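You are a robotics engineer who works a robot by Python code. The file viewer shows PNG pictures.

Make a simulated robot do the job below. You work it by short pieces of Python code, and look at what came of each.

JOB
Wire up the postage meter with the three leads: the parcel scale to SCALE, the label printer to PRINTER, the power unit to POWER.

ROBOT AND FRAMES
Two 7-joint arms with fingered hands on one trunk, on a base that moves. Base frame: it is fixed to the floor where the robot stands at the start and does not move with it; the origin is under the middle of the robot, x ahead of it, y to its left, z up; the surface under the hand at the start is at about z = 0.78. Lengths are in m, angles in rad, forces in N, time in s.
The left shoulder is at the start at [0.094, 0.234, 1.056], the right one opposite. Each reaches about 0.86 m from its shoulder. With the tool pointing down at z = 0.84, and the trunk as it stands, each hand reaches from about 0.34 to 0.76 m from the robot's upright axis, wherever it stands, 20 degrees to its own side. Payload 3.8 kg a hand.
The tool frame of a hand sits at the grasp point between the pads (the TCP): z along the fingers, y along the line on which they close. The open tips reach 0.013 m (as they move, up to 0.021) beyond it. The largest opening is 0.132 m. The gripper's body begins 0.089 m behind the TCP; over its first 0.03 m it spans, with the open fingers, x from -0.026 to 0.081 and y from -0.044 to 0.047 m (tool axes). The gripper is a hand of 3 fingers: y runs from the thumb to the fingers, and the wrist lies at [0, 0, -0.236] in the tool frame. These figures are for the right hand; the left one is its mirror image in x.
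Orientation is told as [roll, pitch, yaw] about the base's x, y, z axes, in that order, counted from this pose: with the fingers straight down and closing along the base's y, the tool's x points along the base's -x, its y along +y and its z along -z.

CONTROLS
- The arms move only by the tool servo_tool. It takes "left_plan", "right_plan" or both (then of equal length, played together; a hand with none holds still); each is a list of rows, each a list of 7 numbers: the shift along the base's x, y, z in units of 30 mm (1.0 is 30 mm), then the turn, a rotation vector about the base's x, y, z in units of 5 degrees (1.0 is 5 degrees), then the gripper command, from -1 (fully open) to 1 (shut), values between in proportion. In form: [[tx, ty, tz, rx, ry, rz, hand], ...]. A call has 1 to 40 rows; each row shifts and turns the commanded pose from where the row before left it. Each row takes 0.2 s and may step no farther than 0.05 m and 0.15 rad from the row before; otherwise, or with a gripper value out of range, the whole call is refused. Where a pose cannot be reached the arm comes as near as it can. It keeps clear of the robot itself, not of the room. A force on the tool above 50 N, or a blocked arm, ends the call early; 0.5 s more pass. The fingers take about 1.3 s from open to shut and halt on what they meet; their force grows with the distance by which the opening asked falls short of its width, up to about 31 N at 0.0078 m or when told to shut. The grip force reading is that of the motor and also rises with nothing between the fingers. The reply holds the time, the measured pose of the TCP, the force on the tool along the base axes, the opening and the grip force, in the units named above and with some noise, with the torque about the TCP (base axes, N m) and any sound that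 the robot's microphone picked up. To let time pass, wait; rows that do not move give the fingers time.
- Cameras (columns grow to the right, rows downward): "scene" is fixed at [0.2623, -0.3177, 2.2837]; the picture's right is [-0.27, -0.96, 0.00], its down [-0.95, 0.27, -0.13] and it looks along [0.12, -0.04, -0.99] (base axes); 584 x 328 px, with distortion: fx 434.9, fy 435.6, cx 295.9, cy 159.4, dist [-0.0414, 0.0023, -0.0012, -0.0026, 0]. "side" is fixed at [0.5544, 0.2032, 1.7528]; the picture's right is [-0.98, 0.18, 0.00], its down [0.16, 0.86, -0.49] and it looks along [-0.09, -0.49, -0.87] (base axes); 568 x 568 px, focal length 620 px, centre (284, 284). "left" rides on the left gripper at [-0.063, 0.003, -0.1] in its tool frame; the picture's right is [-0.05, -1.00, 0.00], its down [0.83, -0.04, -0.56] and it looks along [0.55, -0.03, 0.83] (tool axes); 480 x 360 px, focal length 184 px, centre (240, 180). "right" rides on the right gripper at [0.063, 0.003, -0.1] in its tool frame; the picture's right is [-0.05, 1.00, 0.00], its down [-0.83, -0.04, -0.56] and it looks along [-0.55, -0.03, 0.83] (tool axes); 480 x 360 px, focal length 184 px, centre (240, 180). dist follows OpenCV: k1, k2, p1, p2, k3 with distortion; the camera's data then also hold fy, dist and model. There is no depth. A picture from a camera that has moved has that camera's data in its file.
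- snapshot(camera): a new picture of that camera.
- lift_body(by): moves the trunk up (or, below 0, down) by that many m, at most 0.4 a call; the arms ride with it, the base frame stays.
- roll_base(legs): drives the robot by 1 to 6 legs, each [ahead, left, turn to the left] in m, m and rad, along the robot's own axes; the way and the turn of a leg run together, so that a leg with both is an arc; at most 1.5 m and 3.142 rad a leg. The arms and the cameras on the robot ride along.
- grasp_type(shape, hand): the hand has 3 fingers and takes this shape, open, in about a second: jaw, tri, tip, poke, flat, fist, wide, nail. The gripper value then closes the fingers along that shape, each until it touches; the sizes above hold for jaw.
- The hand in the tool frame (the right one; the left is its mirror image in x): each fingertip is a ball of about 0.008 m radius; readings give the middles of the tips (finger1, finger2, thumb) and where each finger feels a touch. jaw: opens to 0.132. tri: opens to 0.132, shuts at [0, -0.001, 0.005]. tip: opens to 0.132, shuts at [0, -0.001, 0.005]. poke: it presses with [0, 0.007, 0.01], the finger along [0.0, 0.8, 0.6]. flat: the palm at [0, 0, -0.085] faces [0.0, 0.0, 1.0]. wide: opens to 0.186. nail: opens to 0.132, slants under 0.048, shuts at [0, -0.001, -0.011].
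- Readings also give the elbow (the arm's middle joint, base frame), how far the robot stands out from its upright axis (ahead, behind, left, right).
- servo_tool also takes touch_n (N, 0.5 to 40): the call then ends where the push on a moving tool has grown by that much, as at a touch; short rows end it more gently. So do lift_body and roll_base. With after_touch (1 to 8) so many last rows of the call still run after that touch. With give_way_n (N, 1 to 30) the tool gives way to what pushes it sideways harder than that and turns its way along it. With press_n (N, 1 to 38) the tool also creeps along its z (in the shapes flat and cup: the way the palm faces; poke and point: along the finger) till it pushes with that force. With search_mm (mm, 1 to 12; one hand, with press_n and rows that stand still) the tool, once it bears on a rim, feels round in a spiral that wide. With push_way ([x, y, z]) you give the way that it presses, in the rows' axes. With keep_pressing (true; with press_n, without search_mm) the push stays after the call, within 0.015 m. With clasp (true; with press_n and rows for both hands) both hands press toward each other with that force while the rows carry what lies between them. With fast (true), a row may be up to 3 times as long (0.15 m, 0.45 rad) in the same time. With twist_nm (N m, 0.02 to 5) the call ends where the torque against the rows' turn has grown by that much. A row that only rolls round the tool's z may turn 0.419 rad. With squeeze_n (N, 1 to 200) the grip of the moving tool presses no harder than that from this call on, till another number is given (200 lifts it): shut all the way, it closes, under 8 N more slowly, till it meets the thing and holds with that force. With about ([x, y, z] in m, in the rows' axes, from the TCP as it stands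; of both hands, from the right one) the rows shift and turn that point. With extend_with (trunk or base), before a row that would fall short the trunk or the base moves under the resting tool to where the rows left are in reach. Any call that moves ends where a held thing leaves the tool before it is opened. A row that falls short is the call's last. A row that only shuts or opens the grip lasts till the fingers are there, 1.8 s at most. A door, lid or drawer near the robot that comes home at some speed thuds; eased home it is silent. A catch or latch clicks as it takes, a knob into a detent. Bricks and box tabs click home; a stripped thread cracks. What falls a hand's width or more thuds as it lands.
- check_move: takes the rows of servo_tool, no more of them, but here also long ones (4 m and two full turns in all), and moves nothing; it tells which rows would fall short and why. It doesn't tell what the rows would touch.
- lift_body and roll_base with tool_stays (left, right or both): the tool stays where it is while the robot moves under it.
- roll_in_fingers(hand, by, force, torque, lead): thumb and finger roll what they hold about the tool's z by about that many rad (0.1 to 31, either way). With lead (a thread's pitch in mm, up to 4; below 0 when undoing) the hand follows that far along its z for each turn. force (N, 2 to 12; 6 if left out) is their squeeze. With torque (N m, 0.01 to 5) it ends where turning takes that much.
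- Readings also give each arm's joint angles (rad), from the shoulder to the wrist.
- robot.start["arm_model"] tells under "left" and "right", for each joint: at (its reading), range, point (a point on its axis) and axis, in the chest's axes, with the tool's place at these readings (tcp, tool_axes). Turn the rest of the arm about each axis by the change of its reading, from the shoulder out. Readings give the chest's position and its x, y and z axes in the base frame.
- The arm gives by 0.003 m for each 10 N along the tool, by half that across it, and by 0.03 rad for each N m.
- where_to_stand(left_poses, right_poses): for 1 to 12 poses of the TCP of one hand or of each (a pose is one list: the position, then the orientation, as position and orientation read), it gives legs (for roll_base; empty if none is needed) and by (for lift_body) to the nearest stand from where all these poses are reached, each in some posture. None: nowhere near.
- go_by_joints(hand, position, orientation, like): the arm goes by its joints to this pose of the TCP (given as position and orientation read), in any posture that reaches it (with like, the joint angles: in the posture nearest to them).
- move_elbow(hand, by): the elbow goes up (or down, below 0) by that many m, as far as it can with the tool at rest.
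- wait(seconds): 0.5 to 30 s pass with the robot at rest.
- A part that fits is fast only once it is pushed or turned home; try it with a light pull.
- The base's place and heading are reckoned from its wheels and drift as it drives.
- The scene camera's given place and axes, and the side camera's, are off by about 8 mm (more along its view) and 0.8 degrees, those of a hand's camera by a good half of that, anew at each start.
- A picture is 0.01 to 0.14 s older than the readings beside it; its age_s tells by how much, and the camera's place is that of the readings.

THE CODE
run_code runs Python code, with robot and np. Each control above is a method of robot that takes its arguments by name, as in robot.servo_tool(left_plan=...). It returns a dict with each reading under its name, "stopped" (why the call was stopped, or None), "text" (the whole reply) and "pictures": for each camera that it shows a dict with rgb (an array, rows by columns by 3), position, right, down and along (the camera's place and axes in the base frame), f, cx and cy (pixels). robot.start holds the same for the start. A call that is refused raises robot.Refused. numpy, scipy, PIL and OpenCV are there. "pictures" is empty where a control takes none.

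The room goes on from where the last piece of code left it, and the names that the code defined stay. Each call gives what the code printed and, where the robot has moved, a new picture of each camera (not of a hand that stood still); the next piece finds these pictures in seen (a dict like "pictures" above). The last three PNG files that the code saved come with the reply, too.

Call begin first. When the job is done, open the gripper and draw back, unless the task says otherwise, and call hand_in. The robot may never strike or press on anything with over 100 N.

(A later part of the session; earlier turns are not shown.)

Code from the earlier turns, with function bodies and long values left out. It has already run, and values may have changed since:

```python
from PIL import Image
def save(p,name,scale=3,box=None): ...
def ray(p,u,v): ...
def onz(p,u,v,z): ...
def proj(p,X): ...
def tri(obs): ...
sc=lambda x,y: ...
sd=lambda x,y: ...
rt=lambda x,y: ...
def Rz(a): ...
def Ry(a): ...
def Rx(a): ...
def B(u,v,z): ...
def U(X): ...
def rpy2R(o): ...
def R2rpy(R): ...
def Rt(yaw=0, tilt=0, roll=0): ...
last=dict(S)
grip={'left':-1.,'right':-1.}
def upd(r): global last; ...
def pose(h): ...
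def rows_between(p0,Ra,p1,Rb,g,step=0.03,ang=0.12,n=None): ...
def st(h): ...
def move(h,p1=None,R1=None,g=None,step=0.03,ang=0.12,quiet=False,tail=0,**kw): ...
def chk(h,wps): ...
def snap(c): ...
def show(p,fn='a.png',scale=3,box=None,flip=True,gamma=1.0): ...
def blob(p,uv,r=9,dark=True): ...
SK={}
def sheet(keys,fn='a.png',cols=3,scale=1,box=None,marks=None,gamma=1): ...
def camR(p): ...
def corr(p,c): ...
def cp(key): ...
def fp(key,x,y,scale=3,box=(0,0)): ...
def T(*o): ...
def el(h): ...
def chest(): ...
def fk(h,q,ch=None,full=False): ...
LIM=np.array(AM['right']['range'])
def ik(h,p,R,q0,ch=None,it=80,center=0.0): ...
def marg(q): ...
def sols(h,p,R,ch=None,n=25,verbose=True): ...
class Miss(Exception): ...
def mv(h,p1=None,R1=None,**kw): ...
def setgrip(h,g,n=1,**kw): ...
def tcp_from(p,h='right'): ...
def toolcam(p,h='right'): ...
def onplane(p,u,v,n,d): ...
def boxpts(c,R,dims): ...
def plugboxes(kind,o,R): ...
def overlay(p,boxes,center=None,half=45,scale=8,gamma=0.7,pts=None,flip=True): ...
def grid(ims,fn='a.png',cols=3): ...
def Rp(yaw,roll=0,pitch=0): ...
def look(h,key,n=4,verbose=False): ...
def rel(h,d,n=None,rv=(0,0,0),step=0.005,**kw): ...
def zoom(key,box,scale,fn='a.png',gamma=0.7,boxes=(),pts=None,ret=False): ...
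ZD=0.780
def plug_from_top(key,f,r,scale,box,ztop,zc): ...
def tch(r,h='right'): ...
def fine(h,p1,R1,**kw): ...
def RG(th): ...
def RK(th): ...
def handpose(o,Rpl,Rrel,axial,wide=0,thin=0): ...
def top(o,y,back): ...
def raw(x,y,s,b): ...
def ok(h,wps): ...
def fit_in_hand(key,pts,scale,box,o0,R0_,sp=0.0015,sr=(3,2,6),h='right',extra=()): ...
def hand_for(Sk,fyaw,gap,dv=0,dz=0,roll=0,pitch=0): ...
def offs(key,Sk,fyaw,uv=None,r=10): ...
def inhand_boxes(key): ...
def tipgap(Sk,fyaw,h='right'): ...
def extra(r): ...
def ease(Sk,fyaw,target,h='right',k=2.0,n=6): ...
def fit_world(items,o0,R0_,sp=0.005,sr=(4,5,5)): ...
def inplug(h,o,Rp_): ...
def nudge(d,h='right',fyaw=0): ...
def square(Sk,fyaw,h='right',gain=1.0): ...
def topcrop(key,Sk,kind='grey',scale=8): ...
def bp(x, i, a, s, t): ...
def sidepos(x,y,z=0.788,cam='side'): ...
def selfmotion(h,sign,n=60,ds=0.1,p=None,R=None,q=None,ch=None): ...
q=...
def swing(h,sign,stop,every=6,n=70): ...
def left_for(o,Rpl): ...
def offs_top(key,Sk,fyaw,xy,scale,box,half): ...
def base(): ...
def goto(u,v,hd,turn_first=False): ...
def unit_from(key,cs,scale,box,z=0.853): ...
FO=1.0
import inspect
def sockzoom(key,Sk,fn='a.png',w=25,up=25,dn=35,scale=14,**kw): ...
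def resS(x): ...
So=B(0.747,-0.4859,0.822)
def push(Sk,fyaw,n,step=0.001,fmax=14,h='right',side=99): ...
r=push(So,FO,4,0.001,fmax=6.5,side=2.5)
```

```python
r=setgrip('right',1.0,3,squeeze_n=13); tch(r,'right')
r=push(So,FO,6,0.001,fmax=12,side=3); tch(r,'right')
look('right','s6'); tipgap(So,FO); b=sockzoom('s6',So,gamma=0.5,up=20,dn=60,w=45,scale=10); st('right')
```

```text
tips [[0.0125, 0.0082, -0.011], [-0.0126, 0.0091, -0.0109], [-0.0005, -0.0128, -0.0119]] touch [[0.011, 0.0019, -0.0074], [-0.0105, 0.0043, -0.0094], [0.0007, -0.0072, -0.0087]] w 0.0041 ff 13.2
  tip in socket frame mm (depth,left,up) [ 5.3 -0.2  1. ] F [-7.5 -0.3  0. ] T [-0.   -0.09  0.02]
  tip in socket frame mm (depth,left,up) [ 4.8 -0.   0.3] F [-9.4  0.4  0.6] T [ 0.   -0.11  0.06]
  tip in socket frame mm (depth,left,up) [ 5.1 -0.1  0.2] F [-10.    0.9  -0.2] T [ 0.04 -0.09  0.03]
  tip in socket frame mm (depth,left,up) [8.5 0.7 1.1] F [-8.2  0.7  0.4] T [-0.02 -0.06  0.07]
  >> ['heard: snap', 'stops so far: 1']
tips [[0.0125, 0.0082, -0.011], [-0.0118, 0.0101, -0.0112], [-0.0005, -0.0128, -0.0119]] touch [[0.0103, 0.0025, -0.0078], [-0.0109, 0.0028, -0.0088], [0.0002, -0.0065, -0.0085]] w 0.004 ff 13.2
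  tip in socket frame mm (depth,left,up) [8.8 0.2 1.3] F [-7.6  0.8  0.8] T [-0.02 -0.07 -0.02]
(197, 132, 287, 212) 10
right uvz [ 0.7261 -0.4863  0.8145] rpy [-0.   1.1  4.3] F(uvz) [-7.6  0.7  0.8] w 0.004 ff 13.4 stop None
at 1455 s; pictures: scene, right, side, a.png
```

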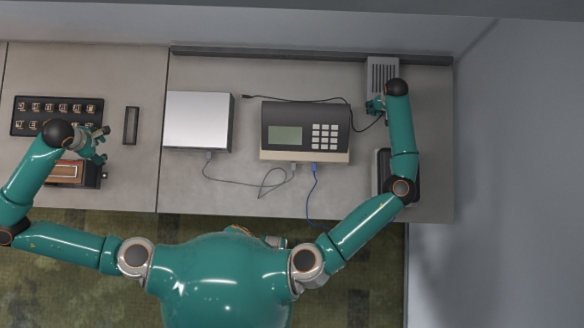

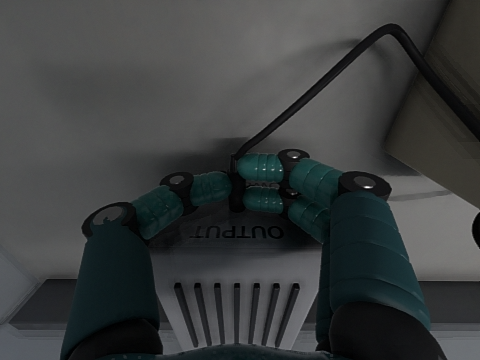

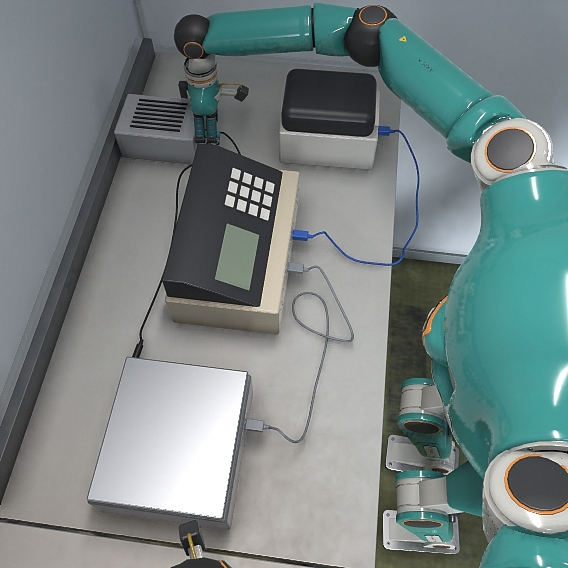

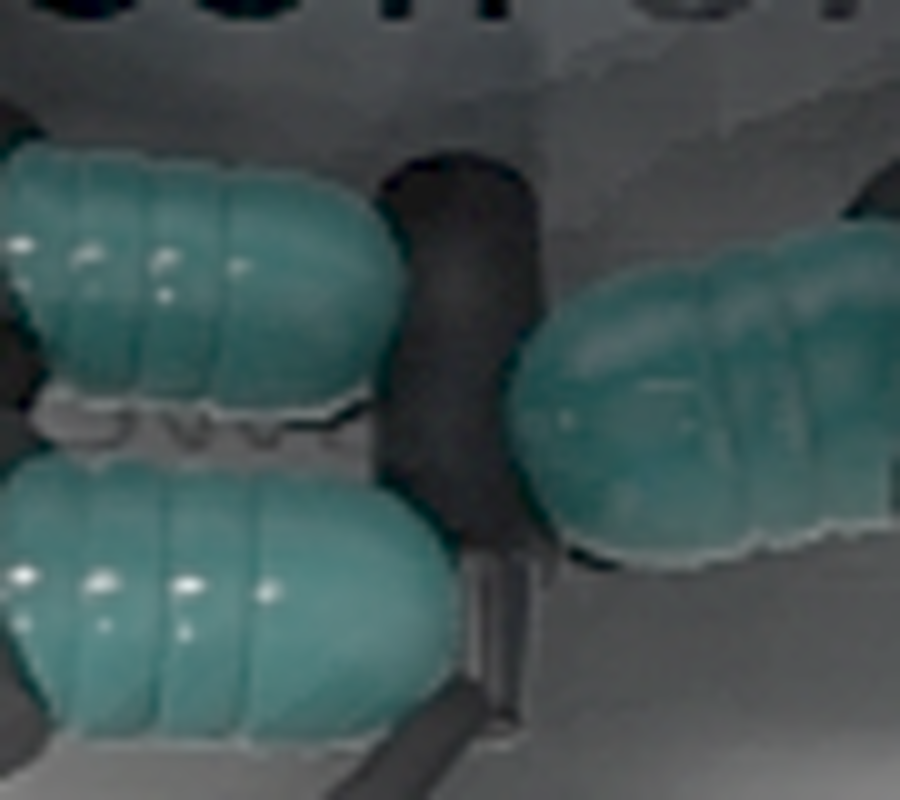

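```python
r=push(So,FO,3,0.001,fmax=11,side=3); tch(r,'right')
look('right','s7'); tipgap(So,FO)
ease(So,FO,0.0)
look('right','s8'); tipgap(So,FO)
ease(So,FO,2.5,n=3)
look('right','s9'); tipgap(So,FO)
ease(So,FO,0.0)
bx=(215,120,275,215)
Image.fromarray(np.hstack([zoom(k,bx,8,gamma=0.5,ret=True) for k in ['s7','s8','s9']])).save('a.png')
```

```text
tip in socket frame mm (depth,left,up) [ 9.7 -0.4  1.8] F [-8.6  1.1  0.1] T [-0.01 -0.09  0.01]
  tip in socket frame mm (depth,left,up) [10.   0.2  2.2] F [-10.    0.3   0.6] T [-0.02 -0.08  0.  ]
  tip in socket frame mm (depth,left,up) [11.3  0.   0.8] F [-11.1   1.1   0.6] T [-0.03 -0.06 -0.01]
tips [[0.0119, 0.0095, -0.0103], [-0.0121, 0.0102, -0.0105], [0.0, -0.0116, -0.0124]] touch [[0.0076, 0.0023, -0.0057], [-0.0104, 0.0038, -0.0086], [0.0001, -0.0053, -0.0095]] w 0.0037 ff 8.2
  tip in socket frame mm (depth,left,up) [11.1  0.3  1.4] F [-10.9   1.    0.8] T [-0.03 -0.05 -0.03]
  tip in socket frame mm (depth,left,up) [11.1  0.2  1.4] F [-2.4  0.2  0.3] T [ 0.01 -0.01 -0.02]
  >> ['stops so far: 1']
  tip in socket frame mm (depth,left,up) [11.   0.2  1.1] F [-0.6 -0.1  1.4] T [-0.02  0.    0.  ]
  >> ['stops so far: 1']
  tip in socket frame mm (depth,left,up) [10.7  0.1  1.6] F [-0.2  0.2  1.6] T [-0.01  0.02 -0.02]
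  tip in socket frame mm (depth,left,up) [10.6  0.3  1.2] F [ 2.3 -0.2  0.4] T [-0.   -0.02  0.02]
  >> ['stops so far: 1']
  tip in socket frame mm (depth,left,up) [10.4  0.2  1.8] F [2.6 0.1 0.9] T [-0.    0.01  0.03]
  tip in socket frame mm (depth,left,up) [10.8  0.4  1.2] F [ 1.  -0.3  0.3] T [-0.04 -0.02 -0.03]
  >> ['stops so far: 1']
  tip in socket frame mm (depth,left,up) [10.8  0.4  0.9] F [ 0.5 -0.1  1.6] T [-0.01  0.01 -0.01]
  >> ['stops so far: 1']
at 1470 s; pictures: scene, side, a.png
```

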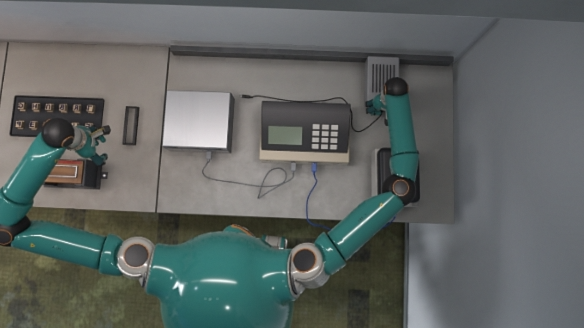

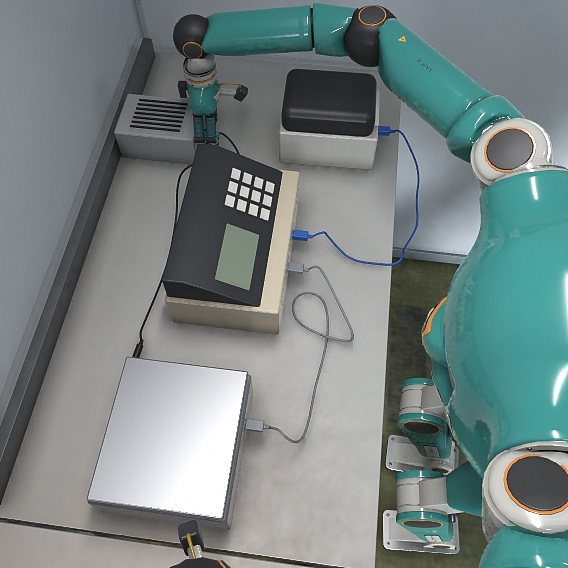

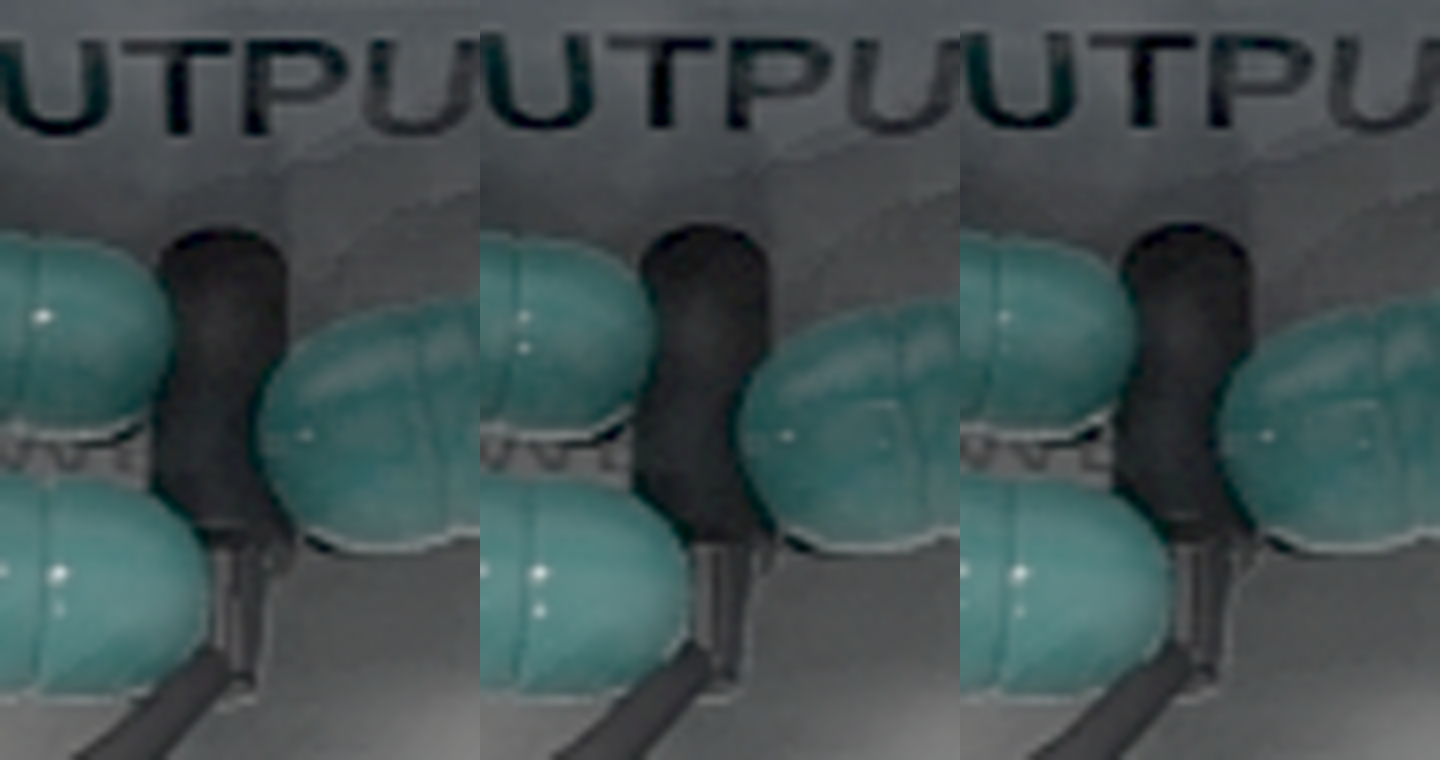

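```python
r=setgrip('right',0.55,6,squeeze_n=5); st('right'); tch(r,'right')
rel('right',(-0.006,0,0.0),step=0.003,touch_n=3); 
rel('right',(0,0,0.03),step=0.005,touch_n=3); st('right')
look('right','t1'); sockzoom('t1',So,'a.png',gamma=0.5,up=30,dn=70,w=45,scale=9)
rel('right',(0,0,0.09),step=0.015,touch_n=4); st('right')
```

```text
right uvz [ 0.7272 -0.4858  0.8143] rpy [-0.   1.1  4.1] F(uvz) [-0.4  0.1 -0.7] w 0.028 ff 0.0 stop None
tips [[0.0126, 0.0224, -0.0104], [-0.0124, 0.0229, -0.0117], [-0.0008, -0.0243, -0.012]] touch None w 0.028 ff 0.0
right uvz [ 0.7209 -0.4874  0.8443] rpy [-0.   1.1  4.1] F(uvz) [ 0.1 -0.8 -0.4] w 0.028 ff 0.0 stop None
(196, 142, 286, 242) 9
right uvz [ 0.7219 -0.4873  0.9351] rpy [-0.   1.1  4.1] F(uvz) [ 0.2 -1.  -1.1] w 0.028 ff 0.1 stop None
at 1480 s; pictures: scene, right, side, a.png
```

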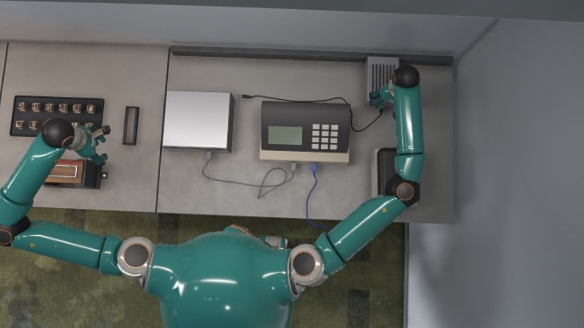

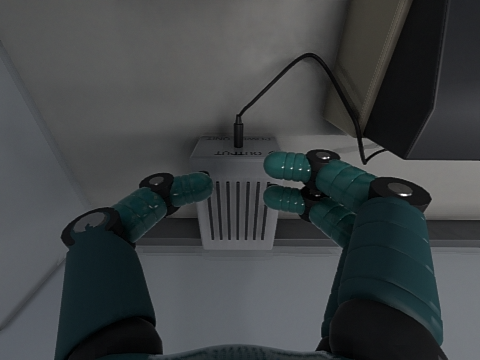

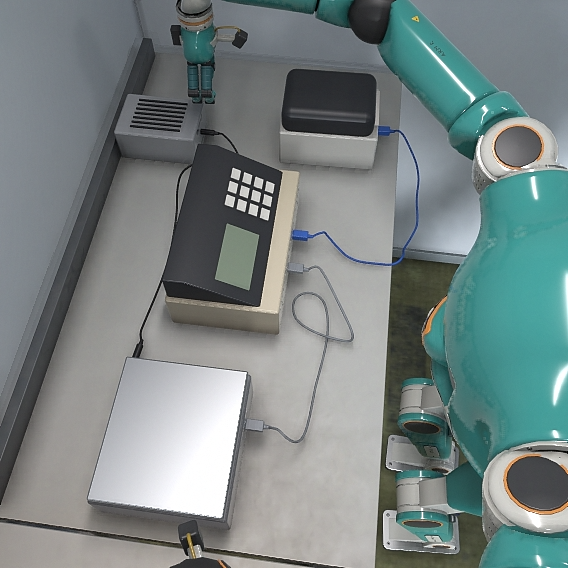

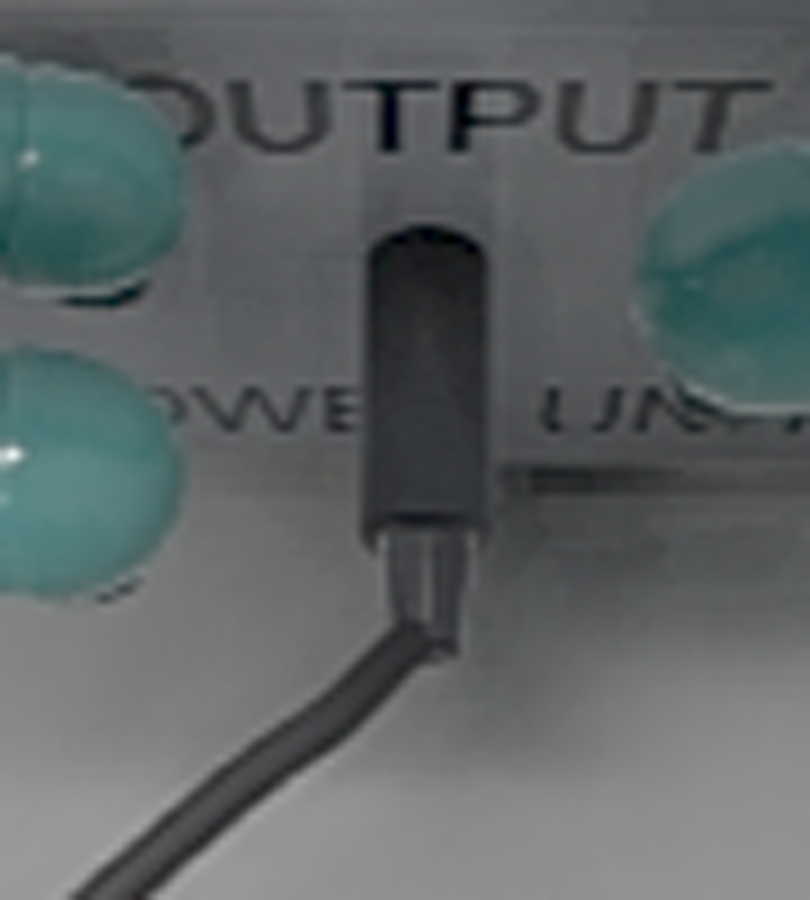

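```python
el('right'); print(base())
wps=[(B(0.72,-0.487,1.02),Rt(4)),(B(0.76,-0.3,1.02),Rt(45)),(B(0.765,-0.045,1.02),Rt(90)),(B(0.765,-0.045,0.777),Rt(90))]
print(ok('right',wps))
wps2=wps+[(B(0.765,-0.045,1.0),Rt(90)),(B(0.77,-0.41,1.05),Rt(90)),(B(0.45,-0.41,1.02),Rt(90))]
print(ok('right',wps2))
print(LIM); print(SK)
```

```text
right elbow [ 0.433  -0.4892  1.1287] [1.84, 1.377, -1.168, 1.042, 1.644, -1.737, -1.529]
(np.float64(0.13117731838496444), np.float64(-0.016364936337476908), np.float64(0.582083028022975))
every row is in reach
right hand would fall short: row 30 (row 30: joint 7 at its end (1 is at the shoulder); short by 0.015 m and 0.0 rad; another posture of the arm reaches the last pose; with extend_with the robot looks for a place from which the rows are in reach)
[[-1.1519  2.9671]
 [-0.4014  2.5656]
 [-2.5656  2.5656]
 [ 0.0349  2.5133]
 [-2.8623  2.8623]
 [-2.0071  2.0071]
 [-3.002   3.002 ]]
{'READER': array([ 0.4635, -0.2859,  0.8218]), 'SCALE': array([ 0.4418, -0.3525,  0.822 ]), 'PRINTER': array([ 0.4198, -0.4187,  0.8225]), 'POWER': array([ 0.3984, -0.4854,  0.8224]), 'DATA': array([ 0.5572, -0.0866,  0.8195]), 'OUT': array([ 0.5628, -0.6917,  0.822 ]), 'NET': array([ 0.217 , -0.6336,  0.8216])}
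at 1480 s; pictures: scene, side
```

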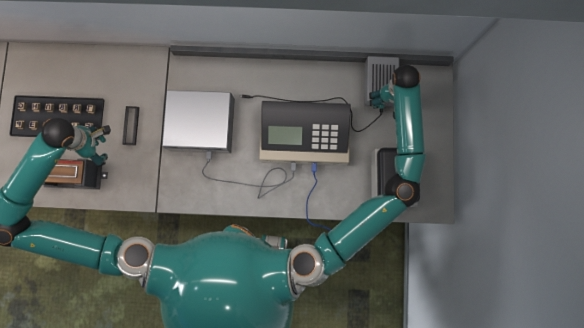

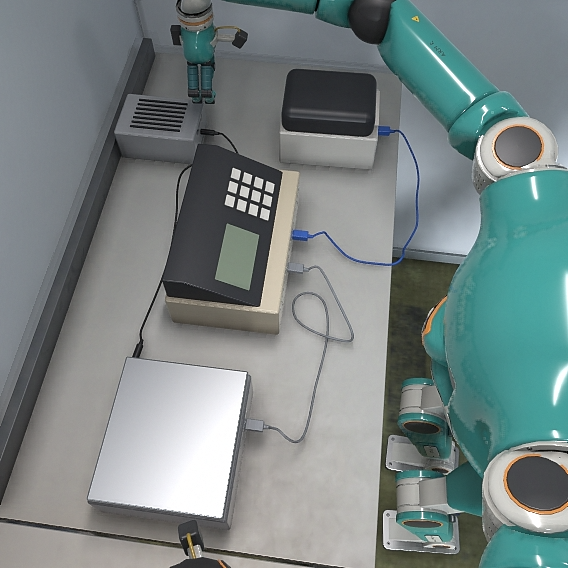

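```python
w3=[(B(0.765,-0.045,0.98),Rt(90)),(B(0.775,-0.40,1.0),Rt(60)),(B(0.62,-0.42,1.0),Rt(55)),(B(0.46,-0.41,0.97),Rt(45))]
print(ok('right',wps+w3))
w4=[(B(0.46,-0.39,0.92),Rt(25)),(B(0.47,-0.345,0.87),Rt(4)),(B(0.485,-0.335,0.813),Rt(4)),(B(0.51,-0.335,0.813),Rt(4))]
print(ok('right',wps+w3+w4))
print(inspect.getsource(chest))
q=np.array(last['right_joint angles'])
for P,R in [(pose('right'))]+wps+w3+w4:
    for s in range(3):
        q,e,pts=ik('right',P,R,q,None,center=0.1)
    print(U(P),q.round(2),round(e,4),U(pts[3]).round(2))
```

```text
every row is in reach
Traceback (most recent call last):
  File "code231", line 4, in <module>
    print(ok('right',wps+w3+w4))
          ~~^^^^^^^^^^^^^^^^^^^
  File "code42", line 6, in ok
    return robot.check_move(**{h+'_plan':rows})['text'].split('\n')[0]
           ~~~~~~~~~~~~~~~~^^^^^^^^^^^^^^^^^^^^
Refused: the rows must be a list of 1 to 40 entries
at 1480 s; pictures: scene, side
```

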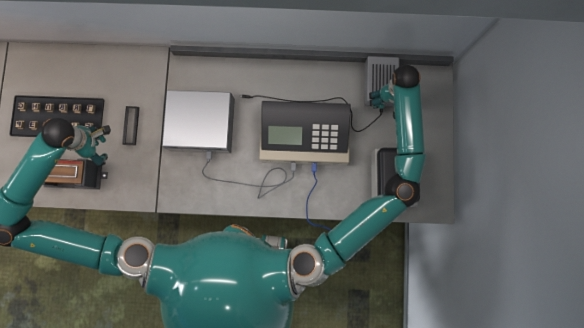

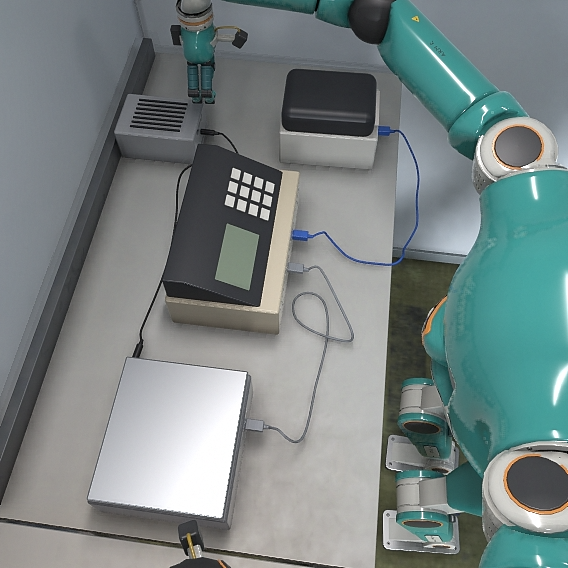

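```python
def okl(h,wps):
    p0,Ra=pose(h); rows=[]
    for p1,R1 in wps:
        rows+=rows_between(p0,Ra,p1,R1,grip[h],0.2,0.6); p0,Ra=np.array(p1),R1
    return robot.check_move(**{h+'_plan':rows})['text'].split('\n')[0]
print(okl('right',wps+w3+w4))
q=np.array(last['right_joint angles'])
for P,R in [(pose('right'))]+wps+w3+w4:
    for s in range(2):
        q,e,pts=ik('right',P,R,q,None,center=0.05)
    print(U(P),q.round(2),round(e,4),U(pts[3]).round(2))
```

```text
every row is in reach
[ 0.7219 -0.4873  0.9351] [ 1.95  1.39 -1.37  1.04  1.74 -1.67 -1.54] 0.0 [ 0.43 -0.49  1.14]
[ 0.72  -0.487  1.02 ] [ 2.18  1.38 -1.48  0.93  1.77 -1.8  -1.59] 0.0 [ 0.43 -0.47  1.18]
[ 0.76 -0.3   1.02] [ 2.25  1.09 -1.48  1.02  1.83 -1.77 -1.91] 0.0 [ 0.49 -0.4   1.19]
[ 0.765 -0.045  1.02 ] [ 2.32  0.48 -1.37  0.64  1.77 -1.8  -2.45] 0.0 [ 0.52 -0.21  1.18]
[ 0.765 -0.045  0.777] [ 1.92  0.47 -1.38  0.87  1.57 -1.44 -2.33] 0.0 [ 0.54 -0.24  1.05]
[ 0.765 -0.045  0.98 ] [ 2.25  0.52 -1.36  0.76  1.75 -1.73 -2.39] 0.0 [ 0.53 -0.22  1.16]
[ 0.775 -0.4    1.   ] [ 2.16  1.13 -1.44  0.78  1.74 -1.78 -2.47] 0.0 [ 0.48 -0.41  1.17]
[ 0.62 -0.42  1.  ] [ 2.08  1.68 -1.33  1.66  1.86 -1.75 -2.04] 0.0 [ 0.35 -0.53  1.18]
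[ 0.46 -0.41  0.97] [ 1.78  2.17 -1.09  2.27  2.02 -1.57 -1.77] 0.0 [ 0.2  -0.55  1.19]
[ 0.46 -0.39  0.92] [ 1.59  2.14 -1.05  2.36  1.93 -1.39 -1.34] 0.0 [ 0.21 -0.55  1.2 ]
[ 0.47  -0.345  0.87 ] [ 1.41  1.95 -0.95  2.43  1.77 -1.33 -0.73] 0.0 [ 0.27 -0.56  1.17]
[ 0.485 -0.335  0.813] [ 1.28  1.8  -0.97  2.39  1.58 -1.28 -0.65] 0.0 [ 0.3  -0.56  1.13]
[ 0.51  -0.335  0.813] [ 1.31  1.73 -0.98  2.3   1.59 -1.33 -0.68] 0.0 [ 0.32 -0.56  1.12]
at 1480 s; pictures: scene, side
```

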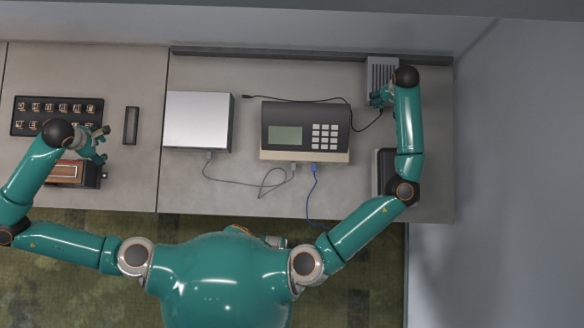

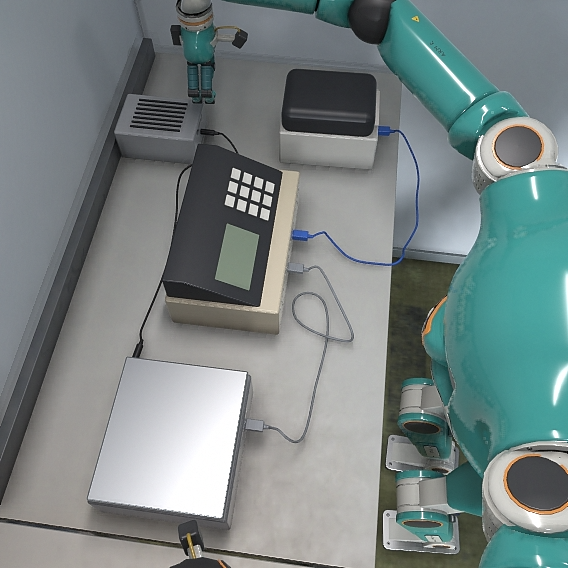

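```python
mv('right',B(0.72,-0.487,0.99),Rt(4))
mv('right',B(0.75,-0.3,0.99),Rt(45),touch_n=6) if False else mv('right',B(0.75,-0.3,0.99),Rt(45)); el('right')
mv('right',B(0.76,-0.04,0.99),Rt(88)); el('right')
r=move('right',B(0.765,-0.035,0.93),Rt(90),step=0.01,touch_n=4); el('right')
look('right','k1'); zoom('k1',(100,60,380,330),4,'a.png',gamma=0.7)
```

```text
right uvz [ 0.7205 -0.4849  0.9891] rpy [0.1 0.2 4.3] F(uvz) [-0.1  0.3  1.3] w 0.028 ff 0.1 stop None
right uvz [ 0.7491 -0.3004  0.9893] rpy [ 0.2 -0.2 44.7] F(uvz) [0.1 0.1 0.2] w 0.028 ff 0.1 stop None
right elbow [ 0.4853 -0.4209  1.1463] [2.016, 1.115, -1.148, 1.157, 1.651, -1.829, -1.822]
right uvz [ 0.7594 -0.043   0.9904] rpy [ 0.1  0.2 87.8] F(uvz) [ 0.1 -0.4  0.4] w 0.028 ff 0.1 stop None
  OFF by 0.0031 0.005
right elbow [ 0.5326 -0.2222  1.1604] [2.206, 0.499, -1.203, 0.768, 1.616, -1.808, -2.327]
right uvz [ 0.7653 -0.0349  0.9302] rpy [-0.4 -0.1 90.4] F(uvz) [0.1 0.6 0.2] w 0.028 ff 0.1 stop None
right elbow [ 0.5412 -0.2253  1.1229] [2.107, 0.483, -1.204, 0.817, 1.566, -1.714, -2.342]
at 1491 s; pictures: scene, right, side, a.png
```

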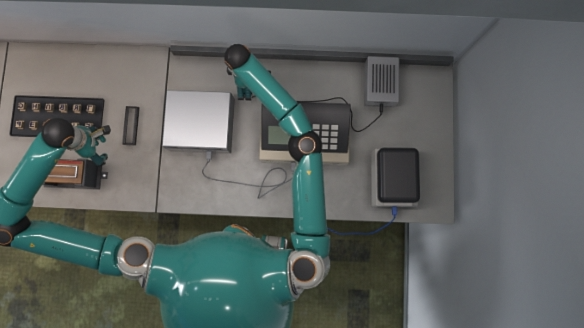

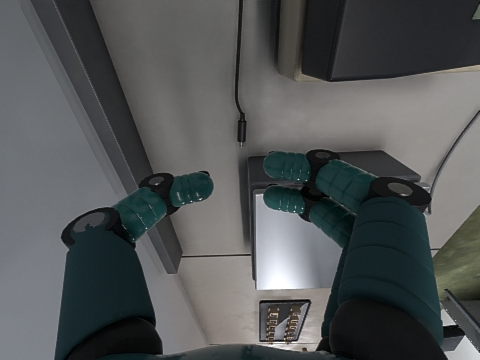

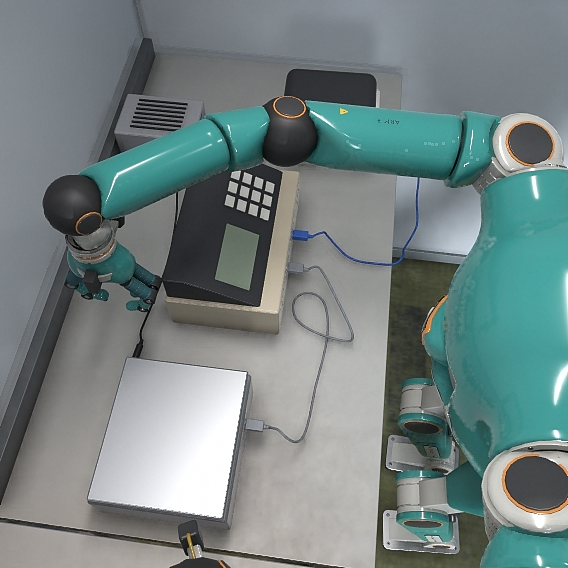

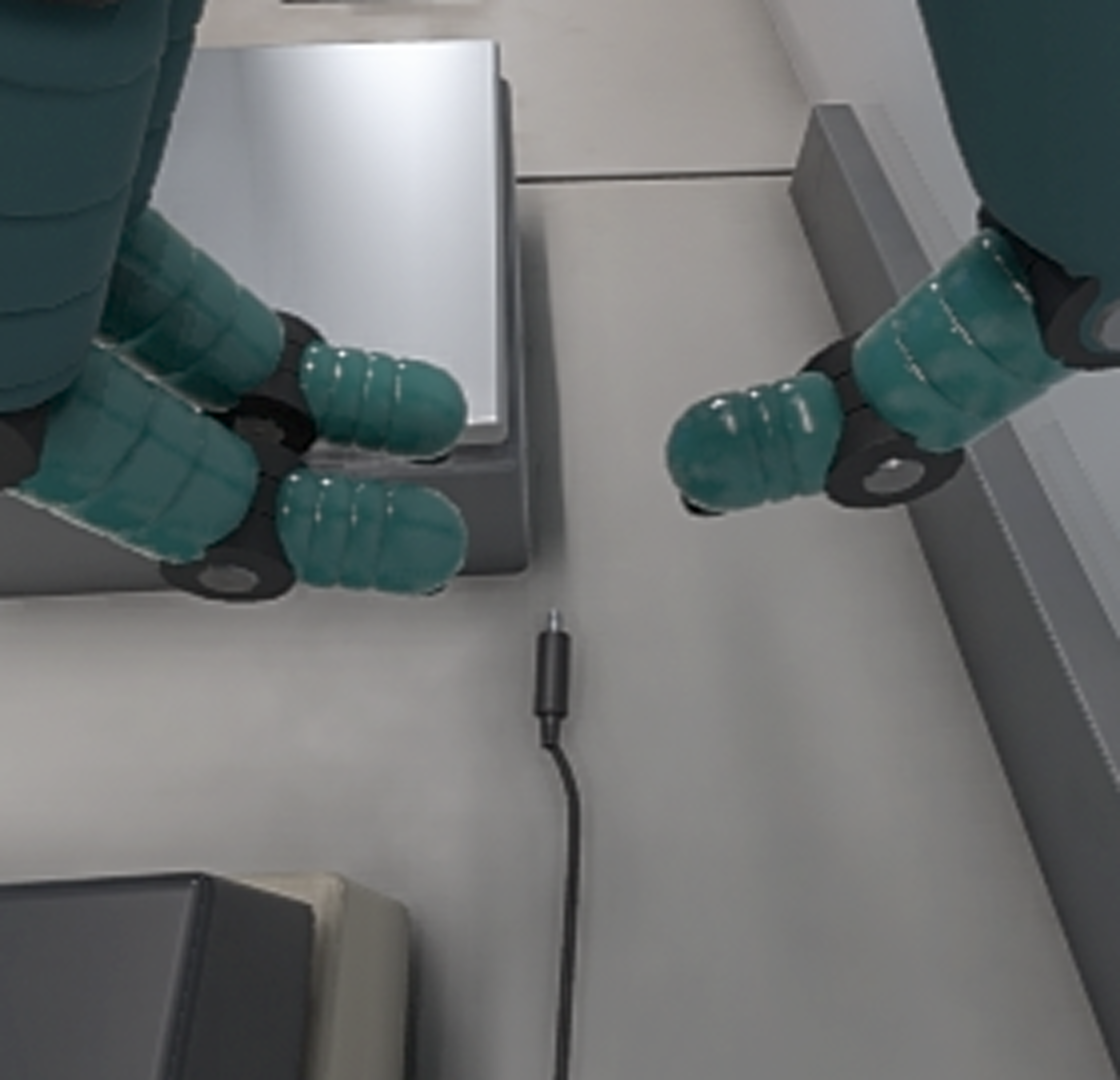

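```python
bx=(100,60,380,330)
o,yw=plug_from_top('k1',(554,635),(551,714),4,bx,ZD+0.0055,ZD+0.0055)
for nm,(x,y,z) in dict(scale_corner=(527,572,ZD+0.003),scale_side=(20,597,ZD+0.003),meter_base=(408,910,ZD+0.003),meter_ledge=(335,878,0.865),meter_top=(205,877,0.92),meter_top2=(10,885,0.905)).items():
    print(nm,U(onz(*fp('k1',x,y,4,bx),z)))
Rpl=Rp(yw,180); R=Rp(yw,180)@RK(0); tgt=o+Rpl@np.array([-0.0215,0,0])+R@np.array([0,0.0008,0]); print(U(tgt))
```

```text
front [0.7631 0.0015 0.7855] rear [ 0.7611 -0.026   0.7855] len 0.0275 yaw 85.8
scale_corner [0.754  0.0277 0.783 ]
scale_side [0.5692 0.025  0.783 ]
meter_base [ 0.7176 -0.08    0.783 ]
meter_ledge [ 0.7169 -0.0794  0.865 ]
meter_top [ 0.7141 -0.0844  0.92  ]
meter_top2 [ 0.6789 -0.0825  0.905 ]
[ 0.7608 -0.0199  0.7855]
at 1491 s; pictures: none, as the robot has not moved
```

```python
setgrip('right',0.62,3,squeeze_n=5)
move('right',np.r_[tgt[:2],0.93],R,step=0.01)
r=move('right',np.r_[tgt[:2],0.81],R,step=0.005,touch_n=3); el('right')
look('right','k2'); zoom('k2',(200,120,290,230),10,'a.png',gamma=0.7)
```

```text
right uvz [ 0.7604 -0.0191  0.9313] rpy [ 0.1  0.3 85.6] F(uvz) [ 0.6  0.4 -0.7] w 0.0243 ff 0.0 stop None
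right uvz [ 0.7603 -0.0184  0.807 ] rpy [ 0.1 -0.1 85.7] F(uvz) [-0.9  0.   0.1] w 0.0243 ff 0.2 stop None
  OFF by 0.0034 0.002
right elbow [ 0.5385 -0.2167  1.0579] [1.936, 0.408, -1.265, 0.817, 1.497, -1.531, -2.239]
at 1501 s; pictures: scene, right, side, a.png
```

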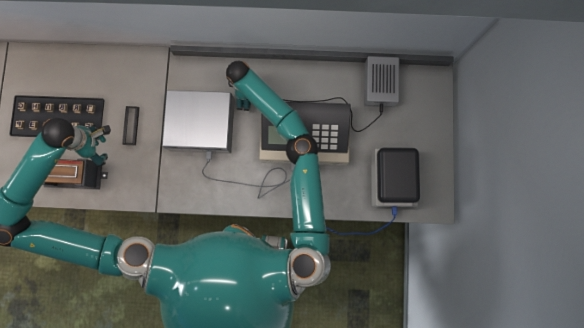

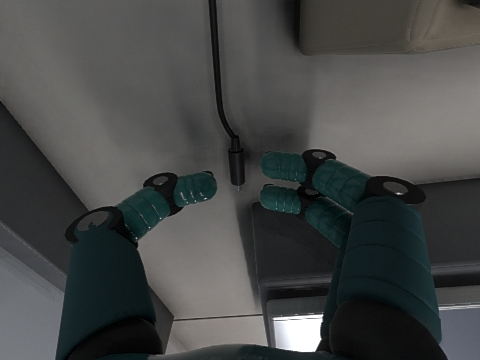

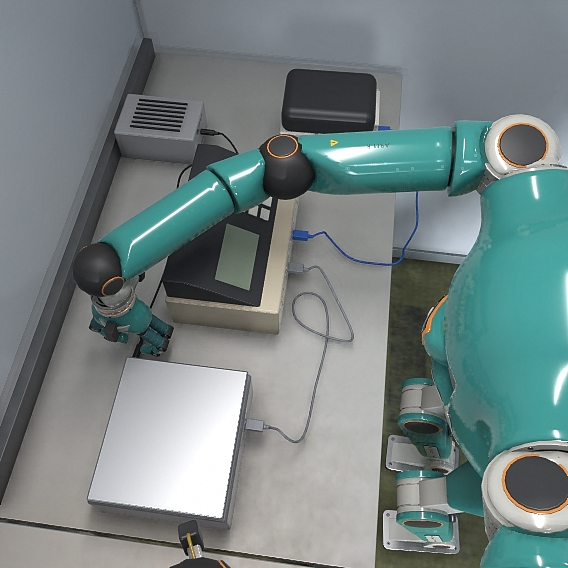

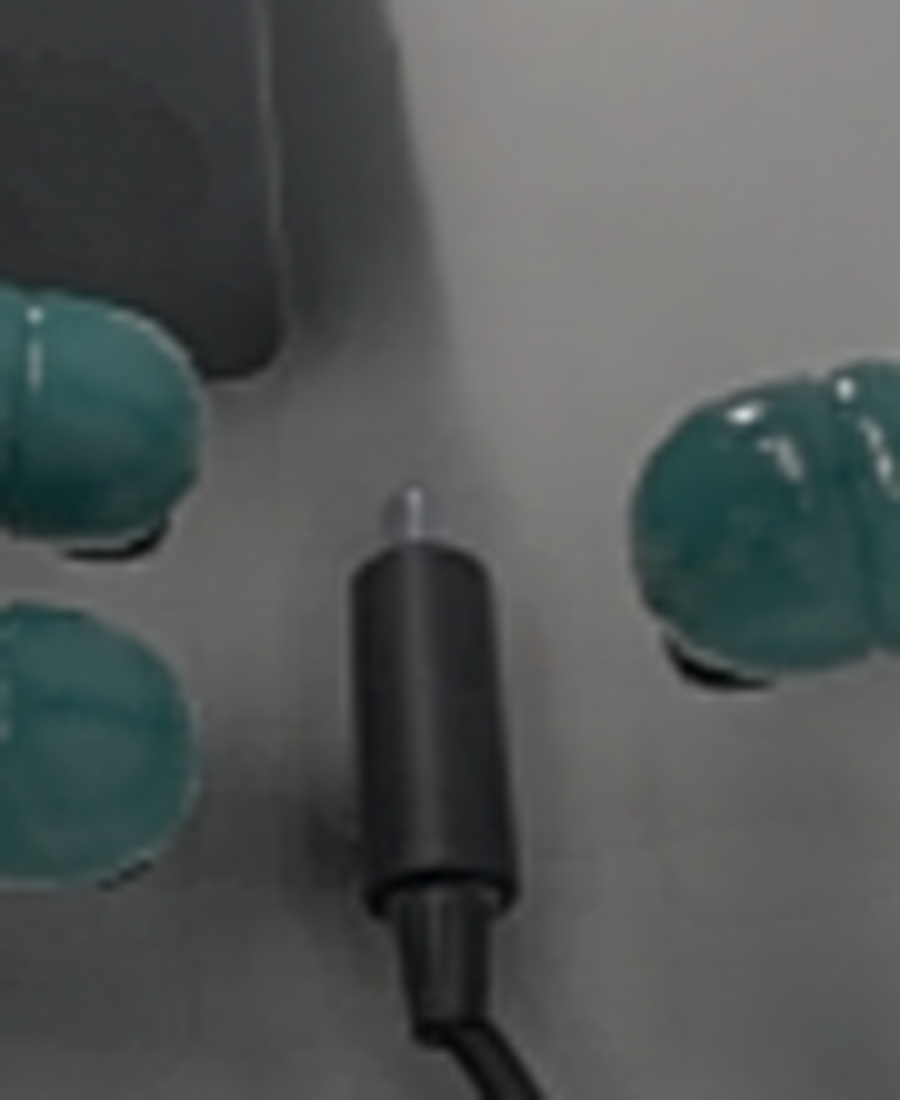

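```python
bx=(200,120,290,230)
o,yw=plug_from_top('k2',(420.5,585),(442,901),10,bx,ZD+0.0055,ZD+0.0055)
Rpl=Rp(yw,180); R=Rp(yw,180)@RK(0); tgt=o+Rpl@np.array([-0.0215,0,0])+R@np.array([0,0.0008,0]); tgt[2]=0.783; print(U(tgt))
r=move('right',tgt,R,step=0.003,touch_n=2.5); tch(r,'right')
look('right','k3'); zoom('k3',bx,10,'a.png',gamma=0.7); print(inplug('right',o,Rpl)); st('right')
```

```text
front [0.7634 0.0023 0.7855] rear [ 0.7613 -0.0253  0.7855] len 0.0277 yaw 85.8
[ 0.761  -0.0191  0.783 ]
right uvz [ 0.7614 -0.02    0.7818] rpy [ 0.1 -0.1 85.7] F(uvz) [-0.4 -1.1  0.2] w 0.0243 ff 0.1 stop None
tips [[0.0125, 0.0212, -0.0109], [-0.0125, 0.0191, -0.0111], [0.0, -0.0207, -0.0122]] touch None w 0.0243 ff 0.1
[array([-34.7, -21.6,  -8.1]), array([ -9.7, -19.5,  -8.4]), array([-22.2,  20.3,  -9.4])]
right uvz [ 0.7613 -0.0198  0.7827] rpy [ 0.1 -0.1 85.7] F(uvz) [ 0.4 -0.3  0.1] w 0.0243 ff 0.0 stop None
at 1505 s; pictures: scene, right, side, a.png
```

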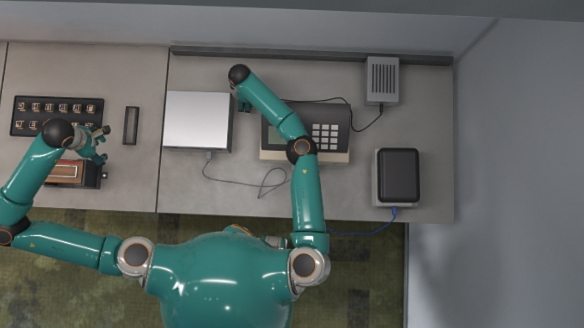

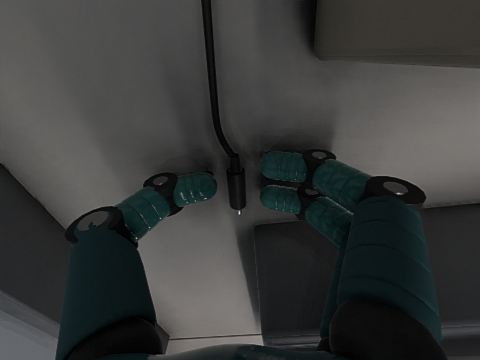

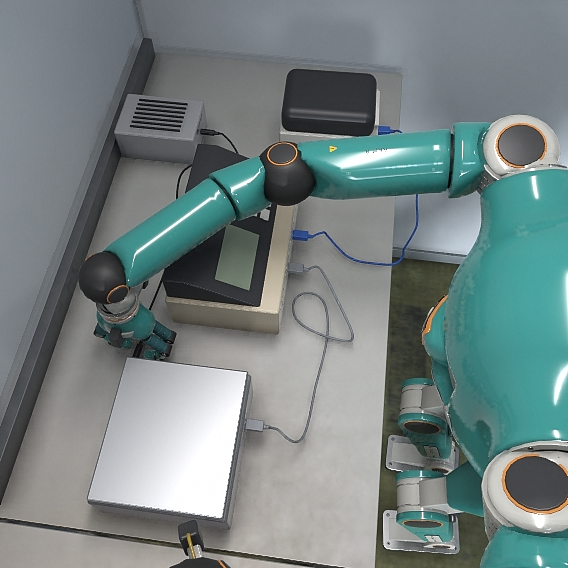

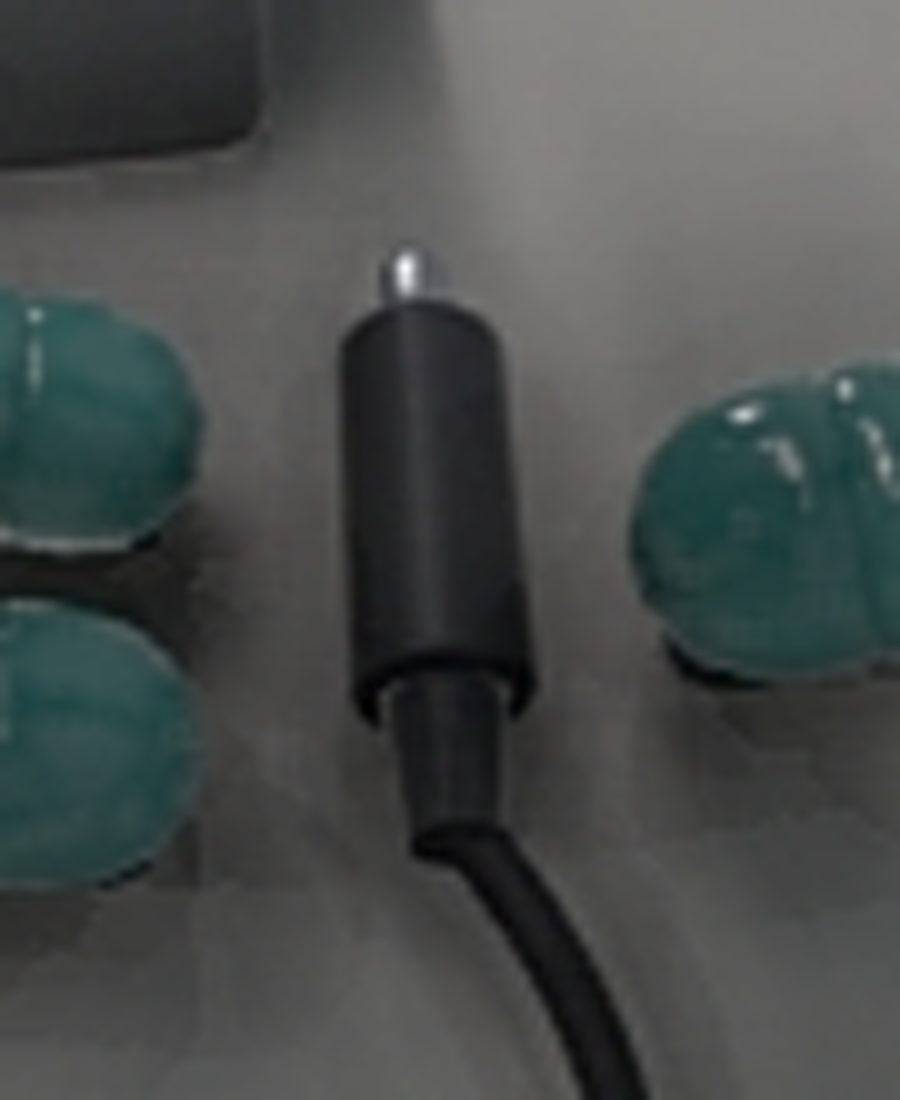

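```python
g=grip['right']
r=rel('right',(0,0.0006,-0.004),step=0.002,touch_n=2.5)
r=upd(robot.servo_tool(right_plan=[[0,0,0,0,0,0,g]]*6,press_n=3)); st('right'); tch(r,'right')
assert last['right_ft_force'][2]>1.5
grip['right']=1.0
r=upd(robot.servo_tool(right_plan=[[0,0,0,0,0,0,1.0]]*6,press_n=3,squeeze_n=5)); st('right'); tch(r,'right'); extra(r)
look('right','k4'); print(inplug('right',o,Rpl))
rel('right',(0,0,0.007),step=0.003)
r=setgrip('right',1.0,6,squeeze_n=9); st('right'); tch(r,'right'); extra(r)
look('right','k5'); r=upd(robot.wait(seconds=4)); look('right','k6'); st('right')
bx=(215,130,275,215)
Image.fromarray(np.hstack([zoom(k,bx,9,gamma=0.5,ret=True) for k in ['k4','k5','k6']])).save('a.png')
```

```text
right uvz [ 0.7614 -0.0195  0.7761] rpy [ 0.1 -0.1 85.7] F(uvz) [ 0.2 -0.7  3.2] w 0.0256 ff 0.0 stop None
tips [[0.0116, 0.0196, -0.0112], [-0.0121, 0.0214, -0.0105], [0.0, -0.0207, -0.0122]] touch [[0.0125, 0.0171, -0.0033], None, [-0.0004, -0.022, -0.0028]] w 0.0256 ff 0.0
right uvz [ 0.7614 -0.0195  0.7759] rpy [ 0.1 -0.1 85.7] F(uvz) [0.3 1.  3.1] w 0.0076 ff 5.0 stop None
tips [[0.0123, 0.0104, -0.0112], [-0.0122, 0.0106, -0.0111], [-0.0005, -0.0138, -0.0122]] touch [[0.0118, 0.0057, -0.0081], [-0.0108, 0.0051, -0.0087], [-0.0009, -0.007, -0.0098]] w 0.0076 ff 5.0
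  >> ['stops so far: 1']
[array([-33.9, -10.9,  -1.7]), array([ -9.4, -11.1,  -1.7]), array([-21.1,  13.3,  -2.7])]
right uvz [ 0.7611 -0.0197  0.7837] rpy [ 0.1 -0.1 85.7] F(uvz) [ 0.5 -0.3  0.1] w 0.005 ff 8.9 stop None
tips [[0.0116, 0.0086, -0.011], [-0.0119, 0.009, -0.0093], [-0.0002, -0.0125, -0.0122]] touch [[0.0108, 0.0039, -0.0083], [-0.0109, 0.0039, -0.0092], [-0.0014, -0.0066, -0.0101]] w 0.005 ff 8.9
  >> ['stops so far: 1']
right uvz [ 0.7618 -0.0192  0.783 ] rpy [ 0.2 -0.2 85.7] F(uvz) [-0.   0.   0.2] w 0.005 ff 8.4 stop None
at 1522 s; pictures: scene, right, side, a.png
```

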